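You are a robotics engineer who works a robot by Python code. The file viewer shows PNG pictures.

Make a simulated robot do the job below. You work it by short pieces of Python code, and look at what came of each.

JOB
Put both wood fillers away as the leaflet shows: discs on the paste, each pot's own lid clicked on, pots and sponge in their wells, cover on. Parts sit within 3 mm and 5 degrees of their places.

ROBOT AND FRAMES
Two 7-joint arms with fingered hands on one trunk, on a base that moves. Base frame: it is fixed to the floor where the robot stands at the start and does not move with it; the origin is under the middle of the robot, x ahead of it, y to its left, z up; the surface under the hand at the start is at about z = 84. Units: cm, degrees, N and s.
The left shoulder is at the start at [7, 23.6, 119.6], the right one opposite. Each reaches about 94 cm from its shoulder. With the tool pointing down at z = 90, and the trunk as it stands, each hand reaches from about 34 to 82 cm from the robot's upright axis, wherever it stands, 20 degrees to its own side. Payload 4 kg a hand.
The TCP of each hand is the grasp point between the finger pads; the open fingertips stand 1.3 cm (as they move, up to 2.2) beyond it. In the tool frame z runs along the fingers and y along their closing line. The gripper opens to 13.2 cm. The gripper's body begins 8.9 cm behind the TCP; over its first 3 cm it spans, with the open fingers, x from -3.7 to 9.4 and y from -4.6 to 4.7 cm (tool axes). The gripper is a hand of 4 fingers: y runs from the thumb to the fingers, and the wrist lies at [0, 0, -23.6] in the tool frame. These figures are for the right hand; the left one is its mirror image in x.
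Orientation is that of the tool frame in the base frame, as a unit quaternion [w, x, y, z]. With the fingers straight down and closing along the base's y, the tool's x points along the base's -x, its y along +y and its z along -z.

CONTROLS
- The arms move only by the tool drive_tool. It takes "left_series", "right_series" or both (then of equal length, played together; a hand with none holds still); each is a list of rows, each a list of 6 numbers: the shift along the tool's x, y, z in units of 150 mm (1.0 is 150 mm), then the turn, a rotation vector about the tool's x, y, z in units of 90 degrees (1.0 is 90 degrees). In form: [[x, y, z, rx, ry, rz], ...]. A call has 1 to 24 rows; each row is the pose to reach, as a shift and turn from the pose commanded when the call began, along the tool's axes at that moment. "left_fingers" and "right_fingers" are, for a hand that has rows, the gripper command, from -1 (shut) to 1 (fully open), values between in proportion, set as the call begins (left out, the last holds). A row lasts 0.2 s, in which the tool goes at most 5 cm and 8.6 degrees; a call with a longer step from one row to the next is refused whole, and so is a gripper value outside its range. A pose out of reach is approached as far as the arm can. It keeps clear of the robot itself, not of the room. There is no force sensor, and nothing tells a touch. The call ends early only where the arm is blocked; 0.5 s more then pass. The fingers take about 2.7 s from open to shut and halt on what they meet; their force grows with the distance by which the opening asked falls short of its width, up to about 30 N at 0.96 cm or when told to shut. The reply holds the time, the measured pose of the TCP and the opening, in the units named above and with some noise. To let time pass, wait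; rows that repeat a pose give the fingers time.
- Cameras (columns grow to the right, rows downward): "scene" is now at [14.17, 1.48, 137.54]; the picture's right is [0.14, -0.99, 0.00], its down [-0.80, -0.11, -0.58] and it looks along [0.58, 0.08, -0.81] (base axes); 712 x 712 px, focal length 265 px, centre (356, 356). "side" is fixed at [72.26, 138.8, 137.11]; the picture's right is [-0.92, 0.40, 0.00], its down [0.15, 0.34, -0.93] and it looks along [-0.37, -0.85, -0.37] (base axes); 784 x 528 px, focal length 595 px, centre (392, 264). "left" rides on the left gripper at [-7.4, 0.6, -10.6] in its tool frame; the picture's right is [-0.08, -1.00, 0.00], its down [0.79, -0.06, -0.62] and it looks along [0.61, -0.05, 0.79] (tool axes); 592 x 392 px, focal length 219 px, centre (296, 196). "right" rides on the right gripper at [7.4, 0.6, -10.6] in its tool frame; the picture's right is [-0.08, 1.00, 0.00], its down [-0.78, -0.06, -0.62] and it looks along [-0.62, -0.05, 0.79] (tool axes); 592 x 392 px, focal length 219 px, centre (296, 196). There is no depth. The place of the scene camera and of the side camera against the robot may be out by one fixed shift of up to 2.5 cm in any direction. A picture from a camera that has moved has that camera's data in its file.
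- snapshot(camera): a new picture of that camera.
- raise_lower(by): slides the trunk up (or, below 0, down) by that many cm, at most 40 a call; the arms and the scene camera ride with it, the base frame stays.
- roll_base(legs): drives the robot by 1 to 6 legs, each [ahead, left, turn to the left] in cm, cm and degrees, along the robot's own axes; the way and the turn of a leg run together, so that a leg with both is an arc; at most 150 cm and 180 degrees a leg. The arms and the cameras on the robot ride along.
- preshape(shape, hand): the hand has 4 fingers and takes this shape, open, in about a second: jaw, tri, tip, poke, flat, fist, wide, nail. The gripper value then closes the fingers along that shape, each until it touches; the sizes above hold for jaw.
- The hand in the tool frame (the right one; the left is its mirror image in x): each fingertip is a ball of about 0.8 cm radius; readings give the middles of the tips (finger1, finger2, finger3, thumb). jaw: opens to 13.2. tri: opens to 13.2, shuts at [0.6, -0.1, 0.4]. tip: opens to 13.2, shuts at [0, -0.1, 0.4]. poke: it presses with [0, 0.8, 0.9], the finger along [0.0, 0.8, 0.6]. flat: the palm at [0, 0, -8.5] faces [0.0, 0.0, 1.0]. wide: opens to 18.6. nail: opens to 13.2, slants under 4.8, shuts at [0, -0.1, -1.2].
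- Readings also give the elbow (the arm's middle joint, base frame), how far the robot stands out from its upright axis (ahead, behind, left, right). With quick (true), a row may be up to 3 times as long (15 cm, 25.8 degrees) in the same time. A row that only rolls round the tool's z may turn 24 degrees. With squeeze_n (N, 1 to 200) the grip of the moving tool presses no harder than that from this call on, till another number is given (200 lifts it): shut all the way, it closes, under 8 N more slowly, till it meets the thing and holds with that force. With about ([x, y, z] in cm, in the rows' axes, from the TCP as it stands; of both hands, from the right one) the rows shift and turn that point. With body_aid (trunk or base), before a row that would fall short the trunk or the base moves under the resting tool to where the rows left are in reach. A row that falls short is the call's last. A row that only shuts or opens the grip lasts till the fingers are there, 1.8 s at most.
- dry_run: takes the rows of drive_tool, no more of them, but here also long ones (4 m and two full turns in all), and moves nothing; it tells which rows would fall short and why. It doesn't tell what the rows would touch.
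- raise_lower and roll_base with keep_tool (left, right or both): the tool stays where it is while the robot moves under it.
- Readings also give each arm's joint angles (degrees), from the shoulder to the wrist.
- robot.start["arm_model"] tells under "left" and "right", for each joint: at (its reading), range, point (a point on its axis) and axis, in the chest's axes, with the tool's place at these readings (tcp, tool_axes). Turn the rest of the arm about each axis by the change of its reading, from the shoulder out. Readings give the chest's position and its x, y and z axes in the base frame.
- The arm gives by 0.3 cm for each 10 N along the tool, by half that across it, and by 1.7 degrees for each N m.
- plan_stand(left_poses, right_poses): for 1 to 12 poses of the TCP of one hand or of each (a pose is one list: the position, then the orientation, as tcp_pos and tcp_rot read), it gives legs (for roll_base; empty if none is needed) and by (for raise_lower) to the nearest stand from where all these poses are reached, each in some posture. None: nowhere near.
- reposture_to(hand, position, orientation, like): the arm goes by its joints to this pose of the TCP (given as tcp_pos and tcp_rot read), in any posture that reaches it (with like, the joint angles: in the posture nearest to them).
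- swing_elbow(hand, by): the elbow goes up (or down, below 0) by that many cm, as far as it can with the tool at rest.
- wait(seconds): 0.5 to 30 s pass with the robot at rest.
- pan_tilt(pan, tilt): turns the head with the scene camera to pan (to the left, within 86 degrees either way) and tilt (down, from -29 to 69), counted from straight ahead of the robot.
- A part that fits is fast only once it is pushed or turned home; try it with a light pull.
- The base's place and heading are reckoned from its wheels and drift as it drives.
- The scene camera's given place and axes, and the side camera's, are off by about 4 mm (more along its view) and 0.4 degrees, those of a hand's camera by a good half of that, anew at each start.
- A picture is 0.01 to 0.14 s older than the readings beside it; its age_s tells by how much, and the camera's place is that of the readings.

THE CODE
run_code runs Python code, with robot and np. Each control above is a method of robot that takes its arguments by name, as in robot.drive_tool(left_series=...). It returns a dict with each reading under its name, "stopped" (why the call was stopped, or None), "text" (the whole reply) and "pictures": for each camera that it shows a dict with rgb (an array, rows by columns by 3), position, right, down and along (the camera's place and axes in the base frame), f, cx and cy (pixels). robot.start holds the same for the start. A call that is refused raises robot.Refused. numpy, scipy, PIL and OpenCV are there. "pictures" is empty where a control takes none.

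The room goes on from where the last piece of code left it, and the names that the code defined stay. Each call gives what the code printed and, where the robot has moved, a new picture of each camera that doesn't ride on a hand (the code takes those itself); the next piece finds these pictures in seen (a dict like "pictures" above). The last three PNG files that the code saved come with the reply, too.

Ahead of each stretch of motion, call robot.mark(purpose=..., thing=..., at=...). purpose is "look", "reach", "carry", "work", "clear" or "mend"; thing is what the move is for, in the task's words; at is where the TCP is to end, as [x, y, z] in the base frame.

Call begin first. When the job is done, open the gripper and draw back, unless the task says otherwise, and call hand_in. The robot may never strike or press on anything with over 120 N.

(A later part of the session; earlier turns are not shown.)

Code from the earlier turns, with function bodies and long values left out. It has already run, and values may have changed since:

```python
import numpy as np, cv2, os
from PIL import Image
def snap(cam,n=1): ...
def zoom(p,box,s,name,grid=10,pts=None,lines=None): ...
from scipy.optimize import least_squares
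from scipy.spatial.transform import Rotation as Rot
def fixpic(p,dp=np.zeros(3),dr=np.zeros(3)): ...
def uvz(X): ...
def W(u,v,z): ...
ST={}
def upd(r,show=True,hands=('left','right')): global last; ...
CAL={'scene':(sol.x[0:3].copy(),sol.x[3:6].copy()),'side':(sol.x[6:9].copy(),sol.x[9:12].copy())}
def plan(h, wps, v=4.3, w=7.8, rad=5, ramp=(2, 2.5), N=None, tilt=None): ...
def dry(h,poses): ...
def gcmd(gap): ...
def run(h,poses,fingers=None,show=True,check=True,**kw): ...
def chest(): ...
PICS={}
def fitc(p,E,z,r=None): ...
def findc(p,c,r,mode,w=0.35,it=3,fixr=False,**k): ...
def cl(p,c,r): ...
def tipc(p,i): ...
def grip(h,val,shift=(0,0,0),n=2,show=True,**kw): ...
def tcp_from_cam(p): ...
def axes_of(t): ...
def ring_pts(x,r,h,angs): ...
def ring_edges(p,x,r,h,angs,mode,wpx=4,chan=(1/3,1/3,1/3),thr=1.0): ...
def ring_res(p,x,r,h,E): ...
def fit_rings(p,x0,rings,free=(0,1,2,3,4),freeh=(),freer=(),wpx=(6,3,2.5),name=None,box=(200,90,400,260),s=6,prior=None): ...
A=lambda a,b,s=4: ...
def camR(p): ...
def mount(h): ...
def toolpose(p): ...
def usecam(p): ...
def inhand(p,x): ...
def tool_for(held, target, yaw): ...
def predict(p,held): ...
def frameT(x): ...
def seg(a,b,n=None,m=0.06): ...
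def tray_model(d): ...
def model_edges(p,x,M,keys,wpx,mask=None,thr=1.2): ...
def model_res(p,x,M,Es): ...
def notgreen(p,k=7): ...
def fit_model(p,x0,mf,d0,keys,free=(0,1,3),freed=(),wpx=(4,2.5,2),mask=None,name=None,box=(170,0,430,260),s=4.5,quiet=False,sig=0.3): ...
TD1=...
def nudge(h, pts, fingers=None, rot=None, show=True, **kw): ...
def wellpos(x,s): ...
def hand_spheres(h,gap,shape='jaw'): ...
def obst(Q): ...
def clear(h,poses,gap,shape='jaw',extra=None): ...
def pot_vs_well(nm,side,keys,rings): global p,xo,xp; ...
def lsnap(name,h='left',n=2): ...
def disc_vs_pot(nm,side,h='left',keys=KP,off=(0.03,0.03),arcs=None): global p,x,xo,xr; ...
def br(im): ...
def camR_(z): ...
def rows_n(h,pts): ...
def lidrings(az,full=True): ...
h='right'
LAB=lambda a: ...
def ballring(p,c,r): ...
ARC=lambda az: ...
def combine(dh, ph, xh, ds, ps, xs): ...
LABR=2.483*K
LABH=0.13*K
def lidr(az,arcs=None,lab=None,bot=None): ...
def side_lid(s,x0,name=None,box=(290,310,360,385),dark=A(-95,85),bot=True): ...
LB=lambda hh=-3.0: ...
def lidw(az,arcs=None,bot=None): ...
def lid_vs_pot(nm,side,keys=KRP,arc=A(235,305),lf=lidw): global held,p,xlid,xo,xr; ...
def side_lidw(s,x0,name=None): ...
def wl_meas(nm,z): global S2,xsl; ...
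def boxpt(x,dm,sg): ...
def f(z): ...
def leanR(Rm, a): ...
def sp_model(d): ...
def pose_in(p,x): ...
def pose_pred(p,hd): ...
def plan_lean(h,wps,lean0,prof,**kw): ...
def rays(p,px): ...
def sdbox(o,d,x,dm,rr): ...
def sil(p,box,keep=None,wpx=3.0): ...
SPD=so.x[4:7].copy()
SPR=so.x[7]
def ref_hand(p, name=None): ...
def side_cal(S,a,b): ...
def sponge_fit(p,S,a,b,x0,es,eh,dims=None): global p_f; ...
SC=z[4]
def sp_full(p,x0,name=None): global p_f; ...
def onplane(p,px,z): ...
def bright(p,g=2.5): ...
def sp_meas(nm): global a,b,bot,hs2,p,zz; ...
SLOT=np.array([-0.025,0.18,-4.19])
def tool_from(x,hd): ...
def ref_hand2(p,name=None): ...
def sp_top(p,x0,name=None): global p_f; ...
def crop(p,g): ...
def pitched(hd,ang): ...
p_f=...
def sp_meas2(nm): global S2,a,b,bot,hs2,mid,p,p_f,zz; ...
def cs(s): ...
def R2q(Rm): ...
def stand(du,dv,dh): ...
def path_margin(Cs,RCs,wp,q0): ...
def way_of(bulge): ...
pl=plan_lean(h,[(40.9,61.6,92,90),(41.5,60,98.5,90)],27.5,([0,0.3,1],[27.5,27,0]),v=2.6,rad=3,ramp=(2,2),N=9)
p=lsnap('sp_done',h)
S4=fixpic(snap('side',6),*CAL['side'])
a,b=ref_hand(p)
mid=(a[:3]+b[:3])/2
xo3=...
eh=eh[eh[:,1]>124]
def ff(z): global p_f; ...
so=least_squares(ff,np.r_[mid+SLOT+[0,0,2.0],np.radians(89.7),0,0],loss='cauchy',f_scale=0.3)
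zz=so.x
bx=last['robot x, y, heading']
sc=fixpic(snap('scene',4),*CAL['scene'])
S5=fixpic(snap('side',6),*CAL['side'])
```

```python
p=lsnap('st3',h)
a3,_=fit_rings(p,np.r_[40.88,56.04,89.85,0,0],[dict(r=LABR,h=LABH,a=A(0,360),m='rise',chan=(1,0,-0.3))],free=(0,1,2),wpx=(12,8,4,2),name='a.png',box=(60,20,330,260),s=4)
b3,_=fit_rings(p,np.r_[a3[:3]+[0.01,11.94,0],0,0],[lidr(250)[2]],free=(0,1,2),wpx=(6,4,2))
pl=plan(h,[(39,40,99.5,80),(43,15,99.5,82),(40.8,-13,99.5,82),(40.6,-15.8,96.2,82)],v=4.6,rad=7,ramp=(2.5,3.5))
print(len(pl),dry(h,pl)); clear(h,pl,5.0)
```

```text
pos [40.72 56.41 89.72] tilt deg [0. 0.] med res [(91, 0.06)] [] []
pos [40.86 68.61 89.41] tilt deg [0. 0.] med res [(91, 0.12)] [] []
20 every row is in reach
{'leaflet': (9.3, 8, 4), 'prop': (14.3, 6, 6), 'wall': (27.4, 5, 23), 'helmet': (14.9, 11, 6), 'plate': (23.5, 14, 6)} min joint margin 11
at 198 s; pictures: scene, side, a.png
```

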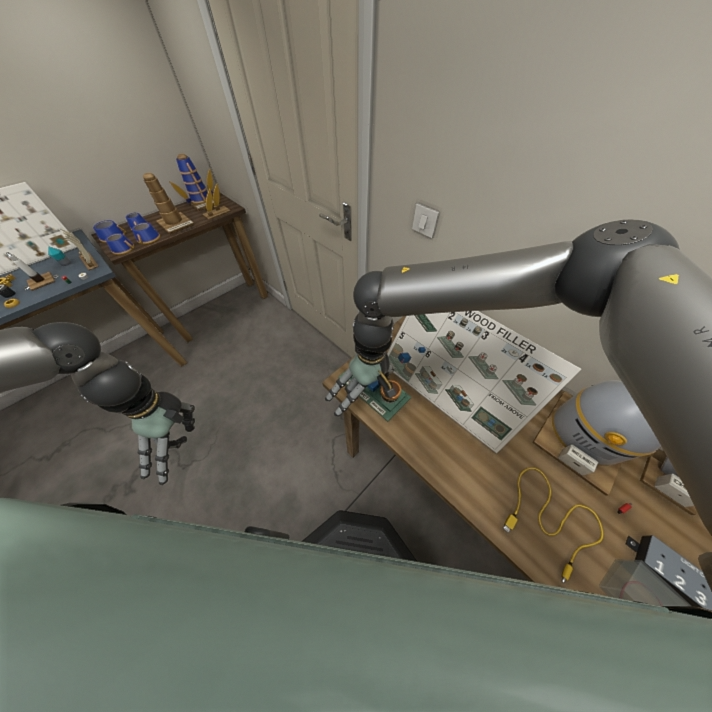

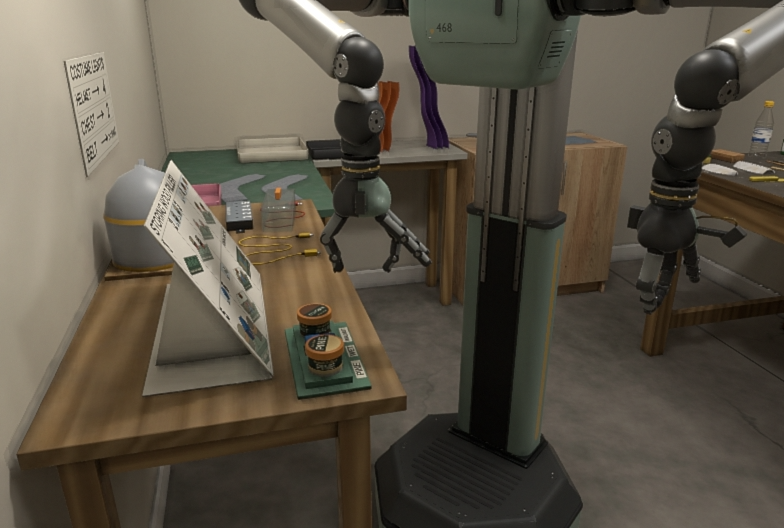

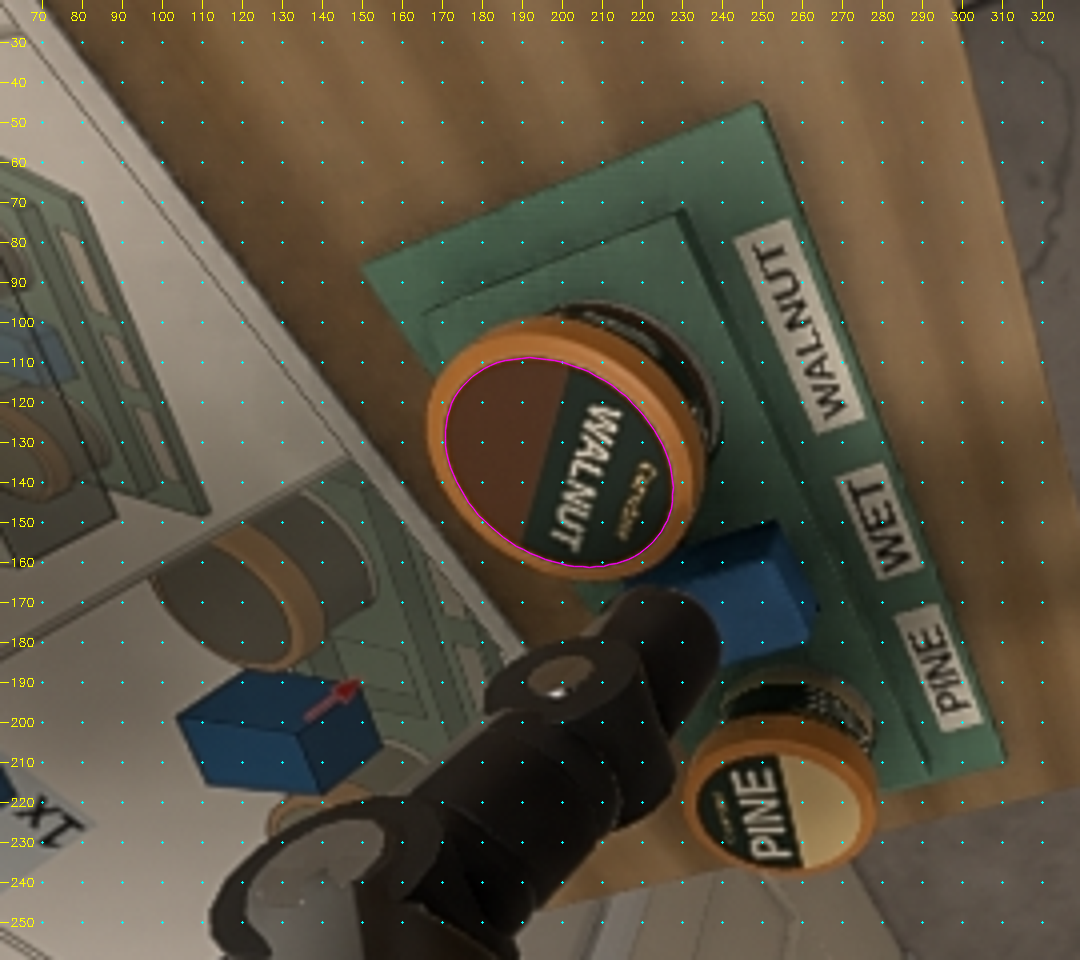

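```python
r=upd(robot.preshape(shape='jaw',hand='right'),False,(h,))
pl=plan(h,[(39,40,99.5,80),(43,15,99.5,82),(40.6,-12.5,99.5,82),(40.4,-15.5,96.2,82)],v=4.6,rad=7,ramp=(2.5,3.5))
r=run(h,pl,fingers=gcmd(4.2))
p=lsnap('cv_hover',h,4)
Image.fromarray(p['rgb']).resize((1480,980),Image.BICUBIC).save('a.png')
S6=fixpic(snap('side',6),*CAL['side']); zoom(bright(S6,1.3),(235,150,325,240),11,'b.png')
```

```text
t 203.6 stopped None base [-0.26, 27.51, 28.6] chest z 142.63
  right uvz [ 40.5  -15.66  95.94] yaw 82.2 tilt [0.16 0.33] gap 4.26 q [  91.  131. -120.  109.  -62.  -10.  -69.] 
     tips [[2.34, 2.86, 0.52], [-0.05, 2.93, 0.5], [-2.28, 2.95, 0.56], [-0.01, -3.11, 0.35]]
at 204 s; pictures: scene, side, a.png, b.png
```

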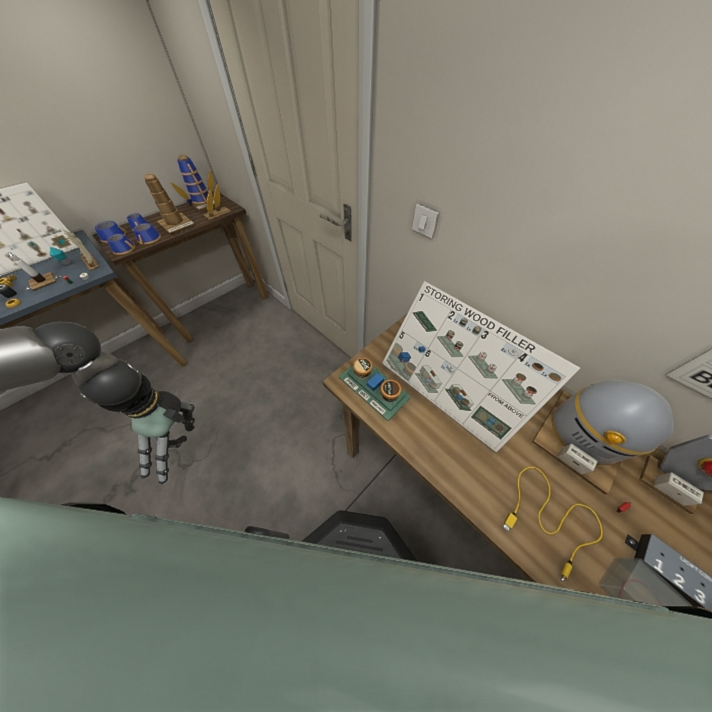

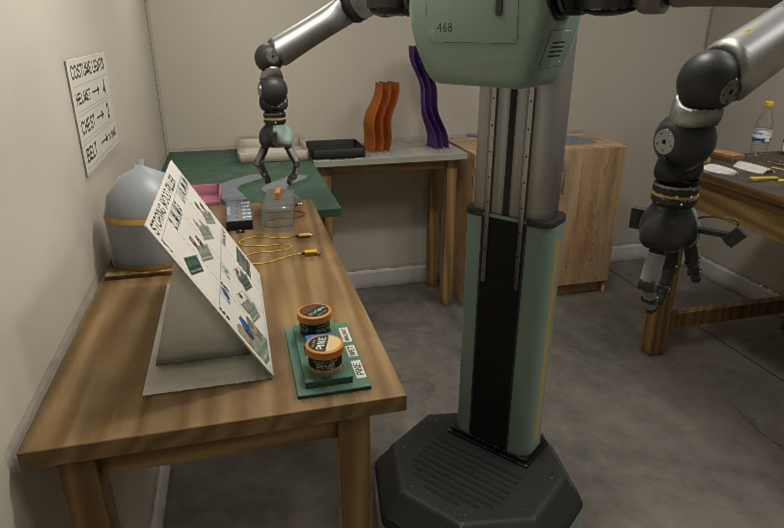

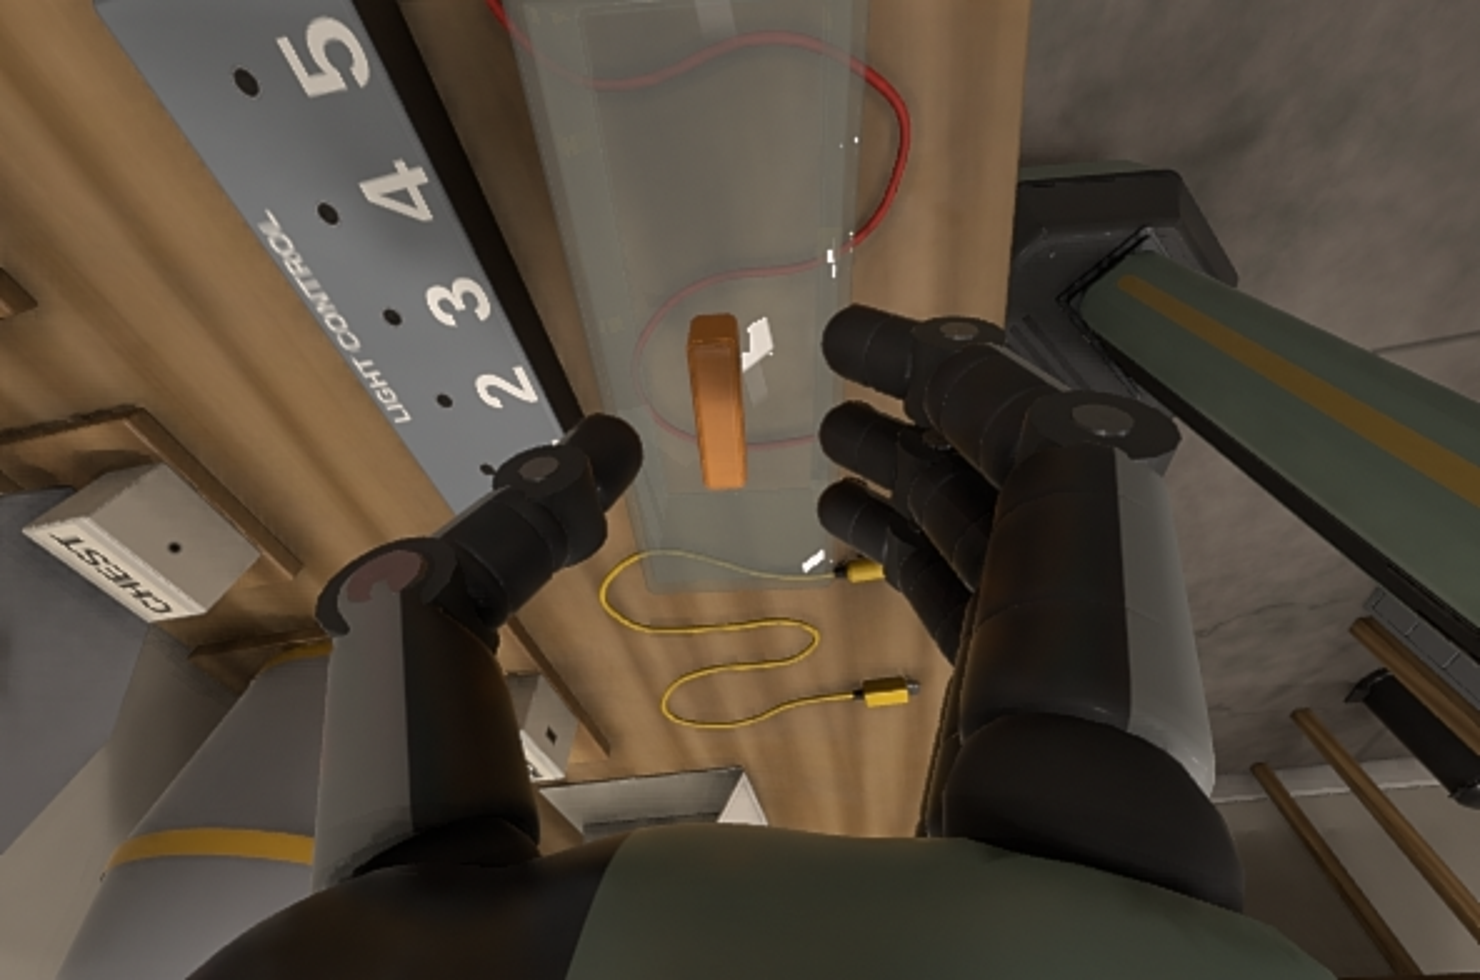

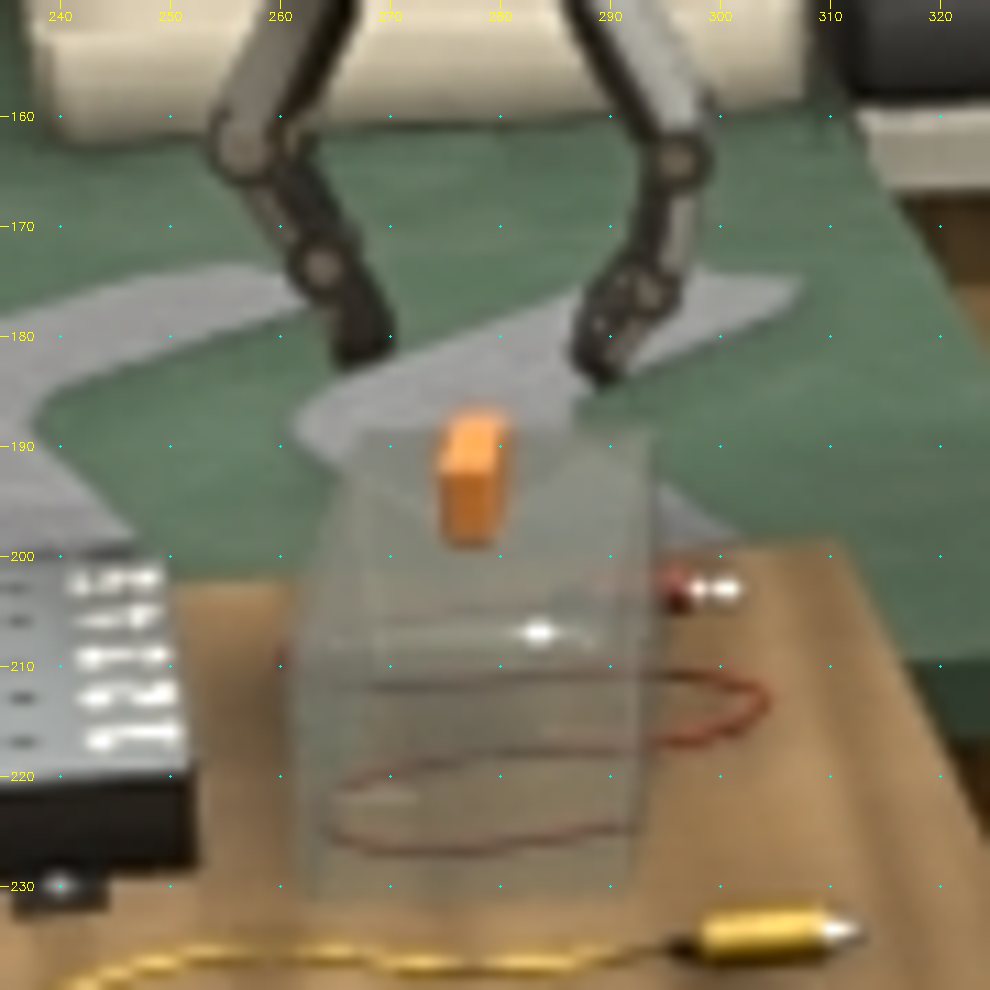

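```python
def enh(p,lo=60,hi=150):
    q=dict(p); q['rgb']=np.clip((p['rgb'].astype(float)-lo)/(hi-lo)*255,0,255).astype(np.uint8); return q
zoom(bright(p,1.4),(255,115,325,205),12,'a.png',grid=5)
zoom(enh(p,55,140),(190,0,370,250),5,'b.png')
```

```text
at 204 s; pictures: a.png, b.png
```

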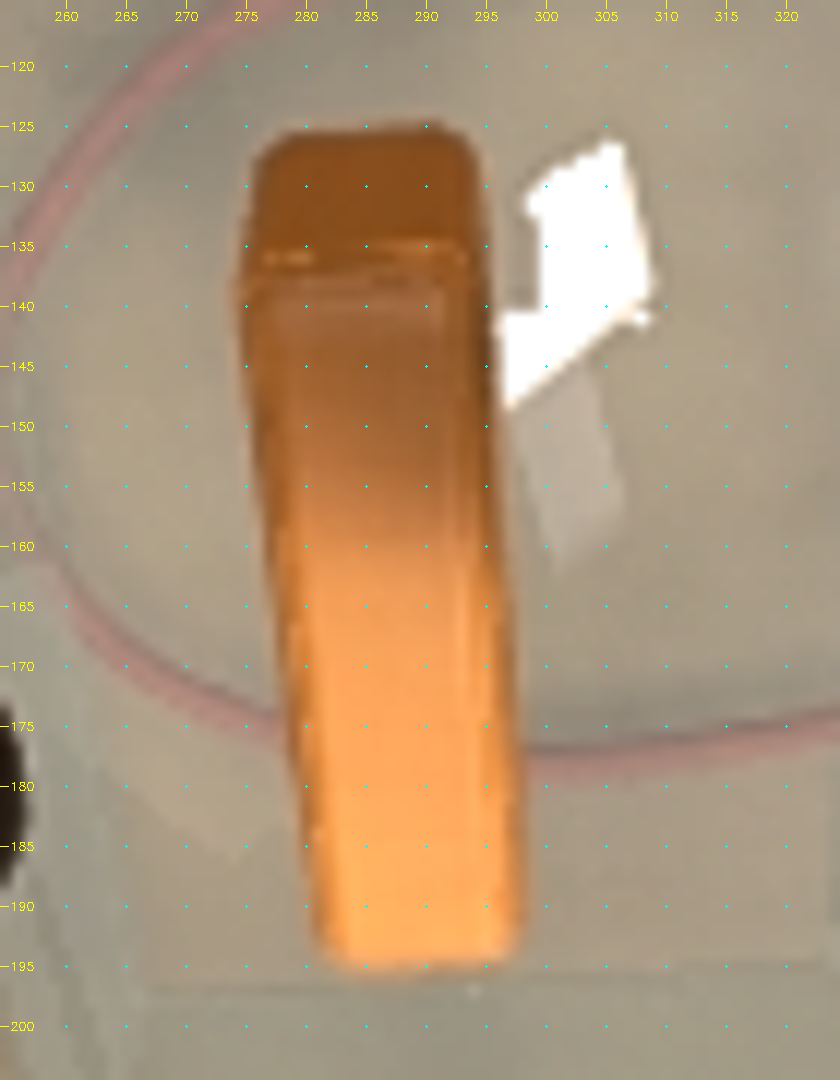

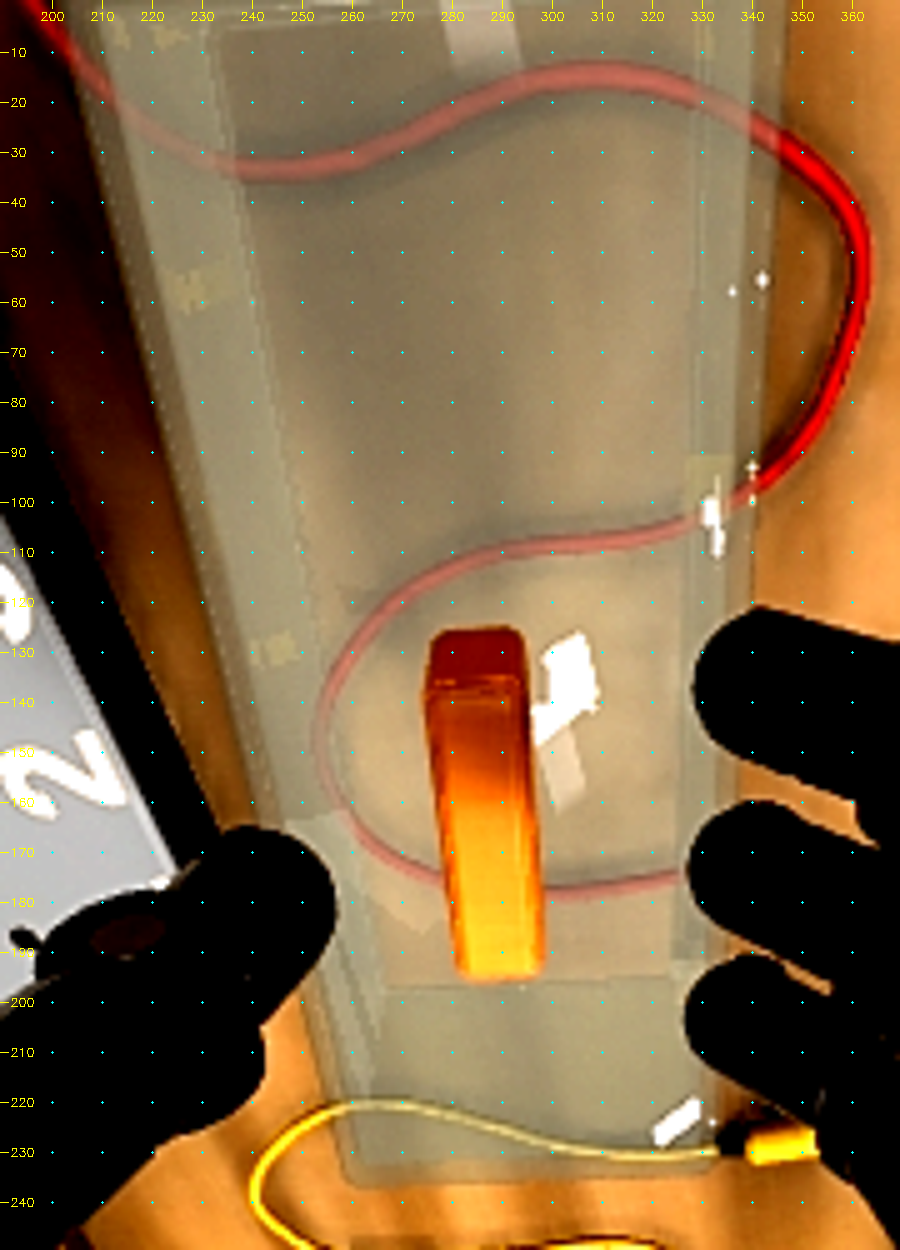

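```python
for zt in (83.8,84.1):
    c=[onplane(p,q,zt) for q in ((233.5,5.5),(267,197),(324,195),(329,0.5))]
    print(zt,np.round(c,2).tolist(),'centre',np.mean(c,0),'len',np.linalg.norm(c[1]-c[0]),'wid',np.linalg.norm(c[2]-c[1]),np.linalg.norm(c[3]-c[0]),'yaw',np.degrees(np.arctan2(*(c[1]-c[0])[[1,0]])),np.degrees(np.arctan2(*(c[2]-c[3])[[1,0]])))
for zt in (92,92.3,92.6,92.9):
    c=[onplane(p,q,zt) for q in ((274.2,137.5),(281.5,196),(298,195),(295.5,136))]
    print(zt,'centre',np.mean(c,0),'len',np.linalg.norm(c[1]-c[0]),'wid',np.linalg.norm(c[2]-c[1]),np.linalg.norm(c[3]-c[0]),'yaw',np.degrees(np.arctan2(*(c[1]+c[2]-c[0]-c[3])[[1,0]])))
for zt in (90,90.4,90.8):
    c=[onplane(p,q,zt) for q in ((203,0),(258.5,237),(333.5,234),(347,0))]
    print(zt,np.round(c,2).tolist(),'wid',np.linalg.norm(c[2]-c[1]),'handle foot',onplane(p,(285,125.2),zt))
print(uvz(toolpose(p)[0]))
```

```text
83.8 [[43.11, -24.98, 83.8], [46.16, -5.89, 83.8], [38.69, -4.61, 83.8], [35.74, -23.68, 83.8]] centre [ 40.92 -14.79  83.8 ] len 19.337972091706728 wid 7.5803065584359315 7.4867039614469695 yaw 80.9278483404745 81.20758324313604
84.1 [[43.05, -24.96, 84.1], [46.06, -6.11, 84.1], [38.68, -4.86, 84.1], [35.77, -23.67, 84.1]] centre [ 40.89 -14.9   84.1 ] len 19.08319385032183 wid 7.480435839574727 7.3880664590231815 yaw 80.9278483404745 81.20758324313604
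92 centre [ 41.05 -14.37  92.  ] len 5.25211752483214 wid 1.4061466451747842 1.498391945191669 yaw 80.55736163655139
92.3 centre [ 41.   -14.54  92.3 ] len 5.143977744283758 wid 1.3771944389628838 1.4675404314236742 yaw 80.55736163655143
92.6 centre [ 40.95 -14.72  92.6 ] len 5.035837963735383 wid 1.3482422327509977 1.4366889176556799 yaw 80.55736163655138
92.9 centre [ 40.9 -14.9  92.9] len 4.927698183186992 wid 1.3192900265390974 1.4058374038876844 yaw 80.5573616365514
90 [[43.46, -25.01, 90.0], [46.73, -5.14, 90.0], [38.35, -3.85, 90.0], [35.51, -23.28, 90.0]] wid 8.475759216116572 handle foot [ 40.67 -17.04  90.  ]
90.4 [[43.34, -24.96, 90.4], [46.53, -5.57, 90.4], [38.36, -4.31, 90.4], [35.58, -23.28, 90.4]] wid 8.271158700037283 handle foot [ 40.62 -17.18  90.4 ]
90.8 [[43.23, -24.91, 90.8], [46.33, -6.0, 90.8], [38.36, -4.77, 90.8], [35.65, -23.27, 90.8]] wid 8.066558183958008 handle foot [ 40.57 -17.32  90.8 ]
[ 40.32 -15.79  95.8 ]
at 204 s; pictures: none, as the robot has not moved
```

```python
d=np.array([0.48,0.95,-3.2])
r=nudge(h,[d*[.5,.5,.3],d*[.9,.9,.65],d*[1,1,.9],d,d],rot=np.array([0,0,np.radians(-1.15)]))
p=lsnap('cv_down',h,4)
CI=np.array([7.47,19.16]); CH=6.9; HD=np.array([1.4,5.0,1.95])
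def cv_model(d):
    iu,iv,wl,ch,hu,hv,hh=d; M={}
    for nm,(a_,b_,z_) in dict(I=(iu/2,iv/2,0),O=(iu/2+wl,iv/2+wl,0),T=(iu/2+wl,iv/2+wl,ch),H=(hu/2,hv/2,ch+hh),F=(hu/2,hv/2,ch)).items():
        P4=[(-a_,-b_,z_),(a_,-b_,z_),(a_,b_,z_),(-a_,b_,z_)]
        for k,e in enumerate(['-v','+u','+v','-u']): M[nm+e]=seg(P4[k],P4[(k+1)%4],n=([20,50] if nm in 'IOT' else [5,16])[k%2],m=0.06 if nm in 'IOT' else 0.2)
    return M
CD=np.array([7.47,19.16,0.25,6.9,1.4,5.0,1.95])
xc=np.r_[40.9,-14.86,84.0,np.radians(-8.95),0,0]
KC=['I+u','I-u','I+v','T+u','T-u','T+v','H+u','H-u','H+v','F-v']
dark=lambda p:cv2.dilate((p['rgb'].astype(int).sum(2)<125).astype(np.uint8),np.ones((7,7),np.uint8))>0
xc1,CD1=fit_model(PICS['cv_hover'],xc,cv_model,CD,KC+['I-v'],free=(0,1,3),freed=(0,1,2,3,4,5,6),wpx=(3,2,2),mask=dark(PICS['cv_hover']),name='b.png',box=(190,0,370,250),s=5)
xc2,_=fit_model(p,xc1,cv_model,CD1,KC,free=(0,1,2,3),wpx=(4,3,2),mask=dark(p),name='a.png',box=(170,0,390,270),s=4.5)
pt,Rt=toolpose(p); print(pose_in(p,xc2)[0],uvz(pt))
```

```text
t 204.7 stopped None base [-0.26, 27.51, 28.6] chest z 142.63
  right uvz [ 40.9  -14.68  92.73] yaw 80.9 tilt [-0.16  0.16] gap 4.26 q [  94.  127. -127.  106.  -58.  -11.  -68.] 
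     tips [[2.34, 2.86, 0.52], [-0.05, 2.93, 0.5], [-2.28, 2.95, 0.56], [-0.01, -3.11, 0.35]]
pose [ 40.93 -14.94  84.  ] yaw,tilt [-9.06  0.    0.  ] dims [ 7.54 19.07  0.12  6.89  1.36  4.87  2.01] {'I+u': (50, -0.07, 0.59), 'I-u': (50, -0.01, 0.19), 'I+v': (20, 0.01, 0.24), 'T+u': (38, 0.18, 0.46), 'T-u': (20, -0.03, 0.19), 'T+v': (20, -0.03, 0.15), 'H+u': (16, -0.0, 0.1), 'H-u': (16, 0.24, 0.7), 'H+v': (5, 0.05, 0.09), 'F-v': (5, -0.0, 0.04), 'I-v': (5, -0.01, 0.02)}
pose [ 40.81 -15.02  84.01] yaw,tilt [-9.13  0.    0.  ] dims  {'I+u': (49, -0.12, 0.54), 'I-u': (23, -0.33, 0.54), 'I+v': (19, 0.16, 0.76), 'T+u': (33, 0.32, 0.47), 'T-u': (15, 0.04, 0.21), 'T+v': (20, -0.11, 0.11), 'H+u': (16, -0.01, 0.05), 'H-u': (7, 0.59, 0.59), 'H+v': (5, 0.22, 0.22), 'F-v': (5, -0.03, 0.08)}
[ 0.1  -0.16  8.66] [ 40.66 -14.92  92.67]
at 205 s; pictures: scene, side, b.png, a.png
```

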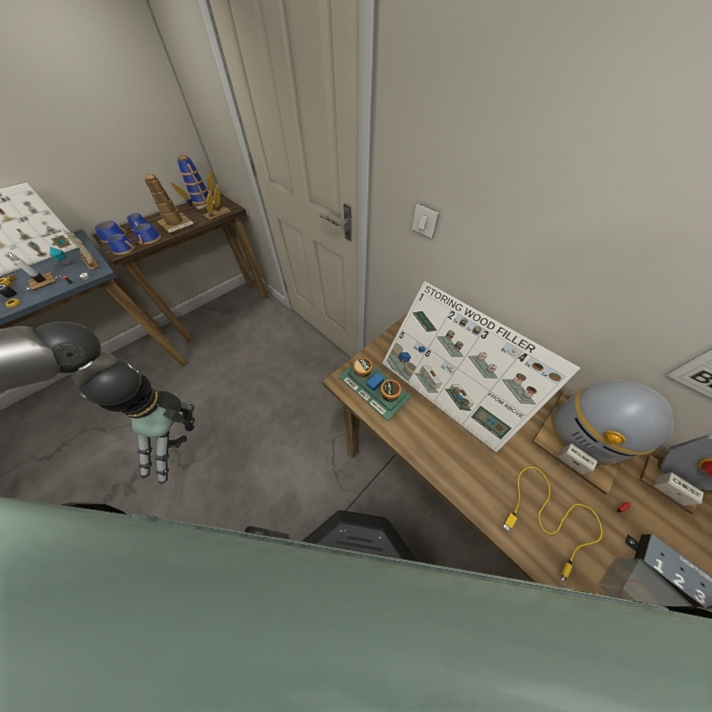

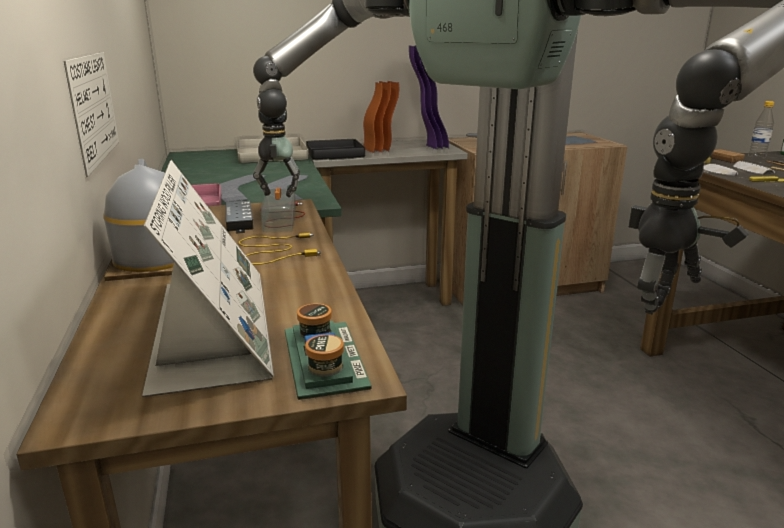

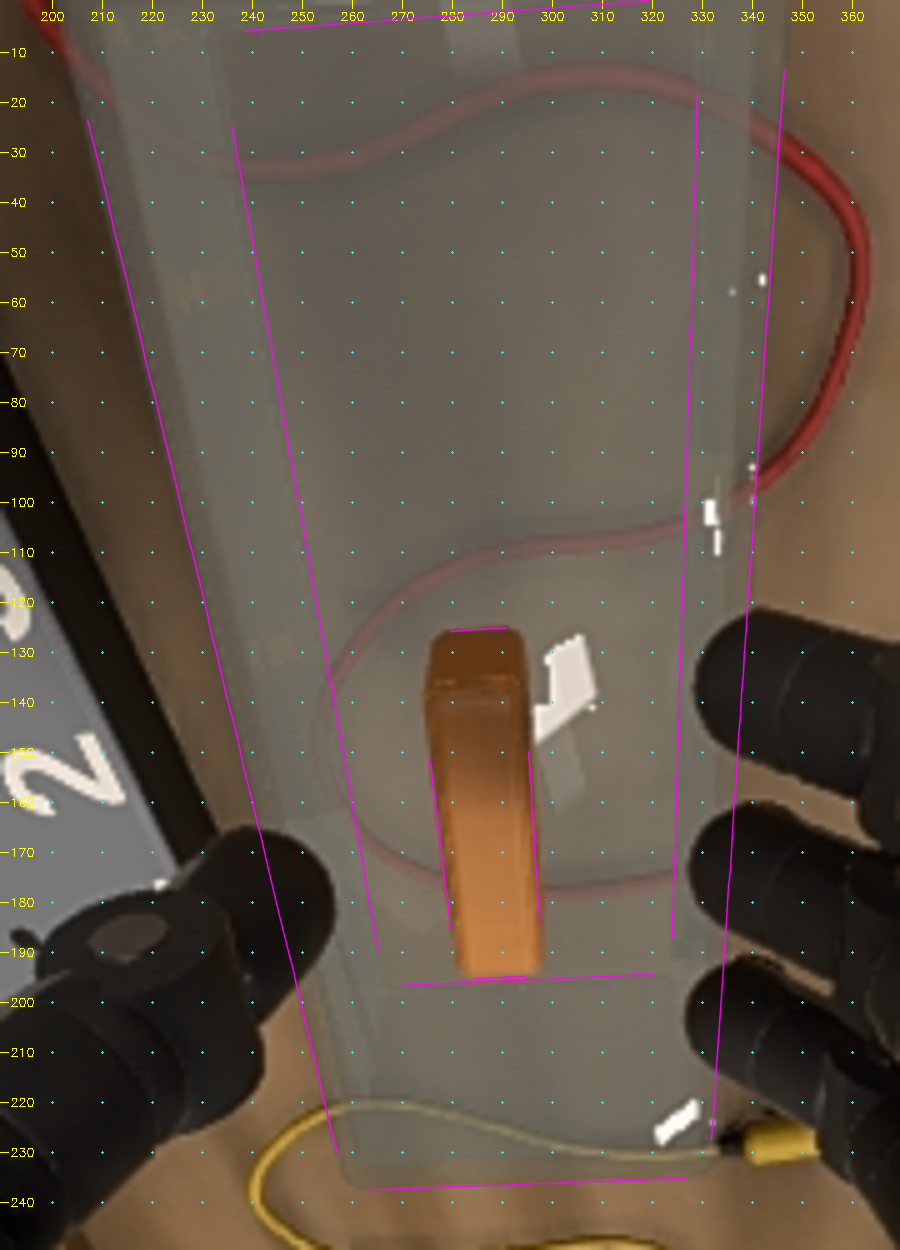

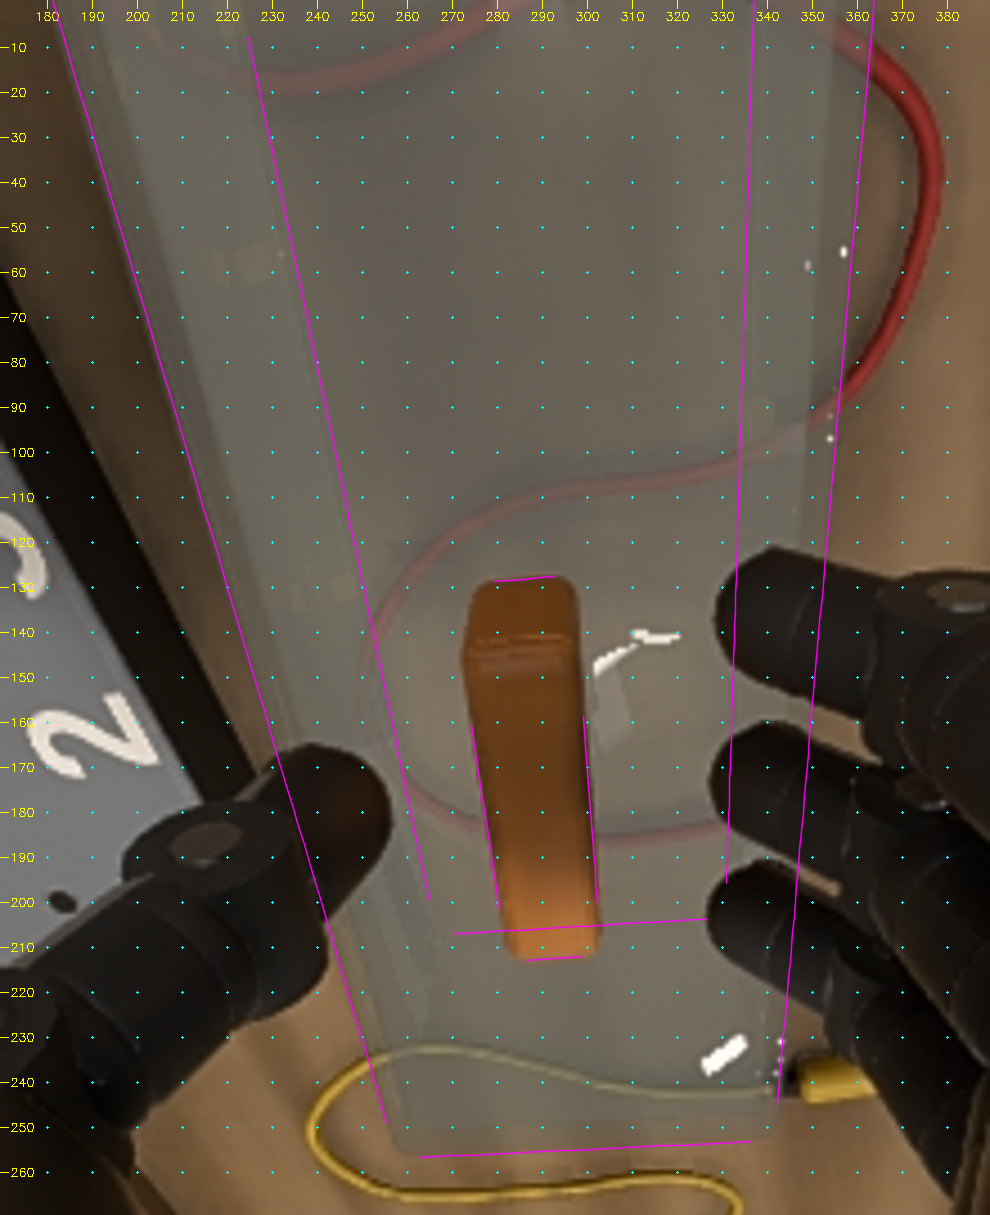

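```python
usecam(p); d=uvz(ST[h]['R']@np.array([0.06,-0.04,0.05]))
r=grip(h,-1,tuple(d),n=9,squeeze_n=12)
p=lsnap('cv_shut',h,4)
KC2=['I+u','I-u','I+v','T+u','T-u','T+v','H+v','F-v']
xc3,_=fit_model(p,xc2,cv_model,CD1,KC2,free=(0,1,2,3),wpx=(4,3,2),mask=dark(p),name='a.png',box=(170,0,390,270),s=4.5)
hc=pose_in(p,xc3); print(hc[0],uvz(toolpose(p)[0]))
```

```text
t 207.8 stopped None base [-0.26, 27.51, 28.6] chest z 142.63
  right uvz [ 40.89 -14.84  92.79] yaw 80.9 tilt [-0.16  0.16] gap 0.96 q [  94.  127. -127.  106.  -58.  -11.  -67.] 
     tips [[2.28, 1.11, 0.53], [-0.02, 1.12, 0.48], [-2.3, 1.13, 0.52], [-0.04, -1.58, 0.37]]
pose [ 40.99 -15.02  84.13] yaw,tilt [-9.17  0.    0.  ] dims  {'I+u': (35, -0.07, 0.2), 'I-u': (24, 0.04, 0.14), 'I+v': (10, -0.47, 0.93), 'T+u': (32, 0.08, 0.25), 'T-u': (15, 0.01, 0.22), 'T+v': (20, -0.07, 0.14), 'H+v': (5, 0.23, 0.23), 'F-v': (5, -0.05, 0.08)}
[ 0.11 -0.24  8.62] [ 40.78 -14.89  92.75]
at 208 s; pictures: scene, side, a.png
```

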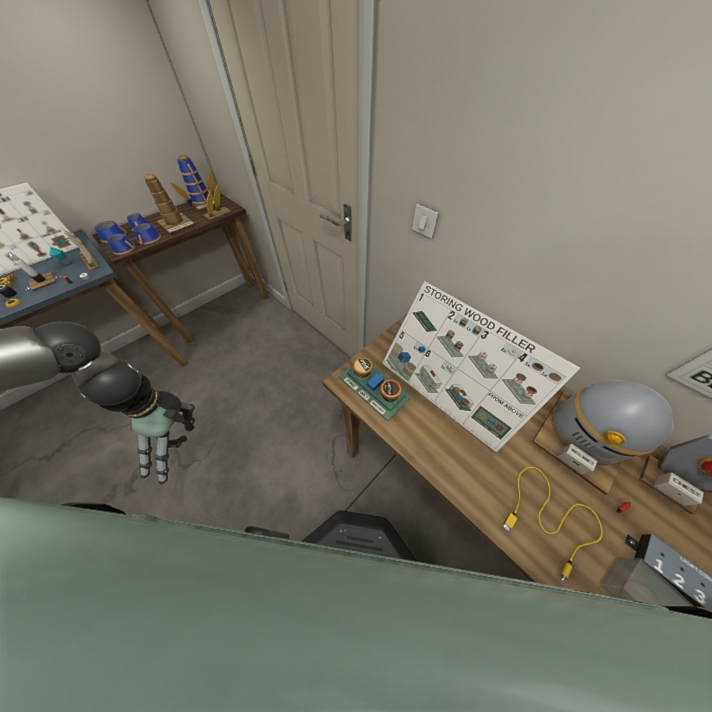

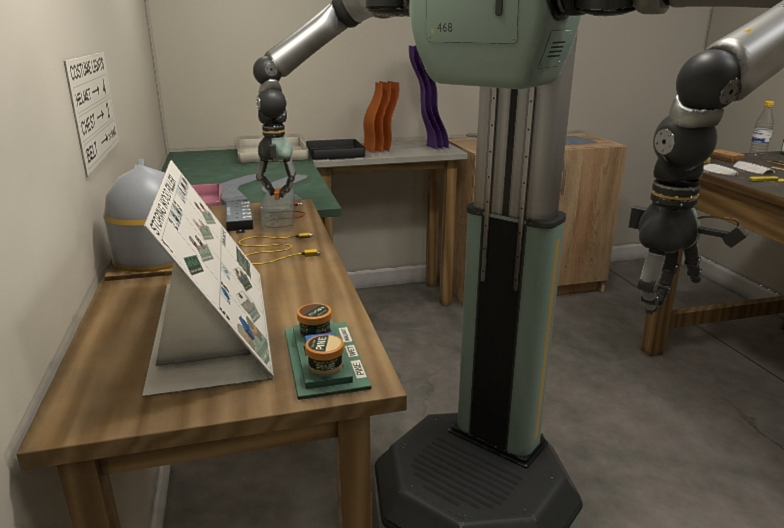

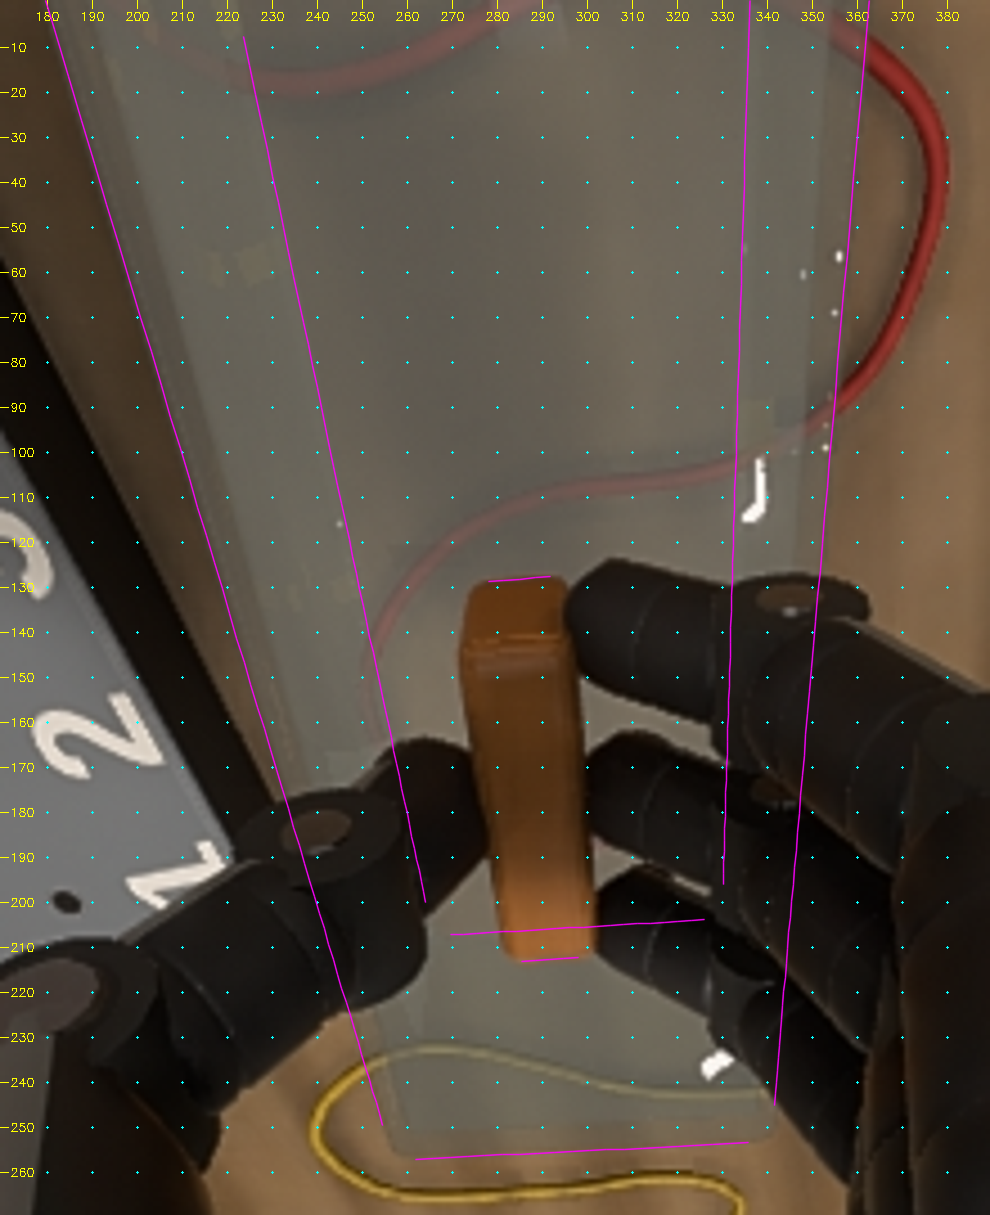

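```python
robot.mark(purpose='carry',thing='cover',at=list(W(40.7,62.2,93.3)))
r=nudge(h,[(0,0,0.3),(0,0,1.0),(0,0,2.0),(0,0,3.0)])
p=lsnap('cv_lift',h,4)
xc4,_=fit_model(p,pose_pred(p,hc),cv_model,CD1,KC2,free=(0,1,2,3,4,5),wpx=(5,3,2),mask=dark(p),name='a.png',box=(170,0,390,270),s=4.5,sig=3)
hc2=pose_in(p,xc4); print(hc2[0],uvz(toolpose(p)[0]))
S6=fixpic(snap('side',6),*CAL['side']); zoom(bright(S6,1.3),(235,150,325,240),11,'b.png')
```

```text
t 209.2 stopped None base [-0.26, 27.51, 28.6] chest z 142.59
  right uvz [ 40.83 -14.77  95.72] yaw 80.9 tilt [-0.16  0.32] gap 0.95 q [  91.  129. -121.  110.  -62.  -10.  -66.] 
     tips [[2.28, 1.11, 0.53], [-0.02, 1.12, 0.48], [-2.3, 1.13, 0.52], [-0.04, -1.58, 0.37]]
pose [ 41.28 -14.87  86.81] yaw,tilt [-8.63 -1.29 -0.38] dims  {'I+u': (35, -0.07, 0.24), 'I-u': (25, -0.09, 0.35), 'I+v': (10, 0.76, 0.82), 'T+u': (18, -0.0, 0.19), 'T-u': (14, -0.03, 0.14), 'T+v': (20, -0.01, 0.17), 'H+v': (5, 0.08, 0.08), 'F-v': (5, 0.06, 0.06)}
[ 0.05 -0.39  8.62] [ 40.9  -14.79  95.44]
at 209 s; pictures: scene, side, a.png, b.png
```

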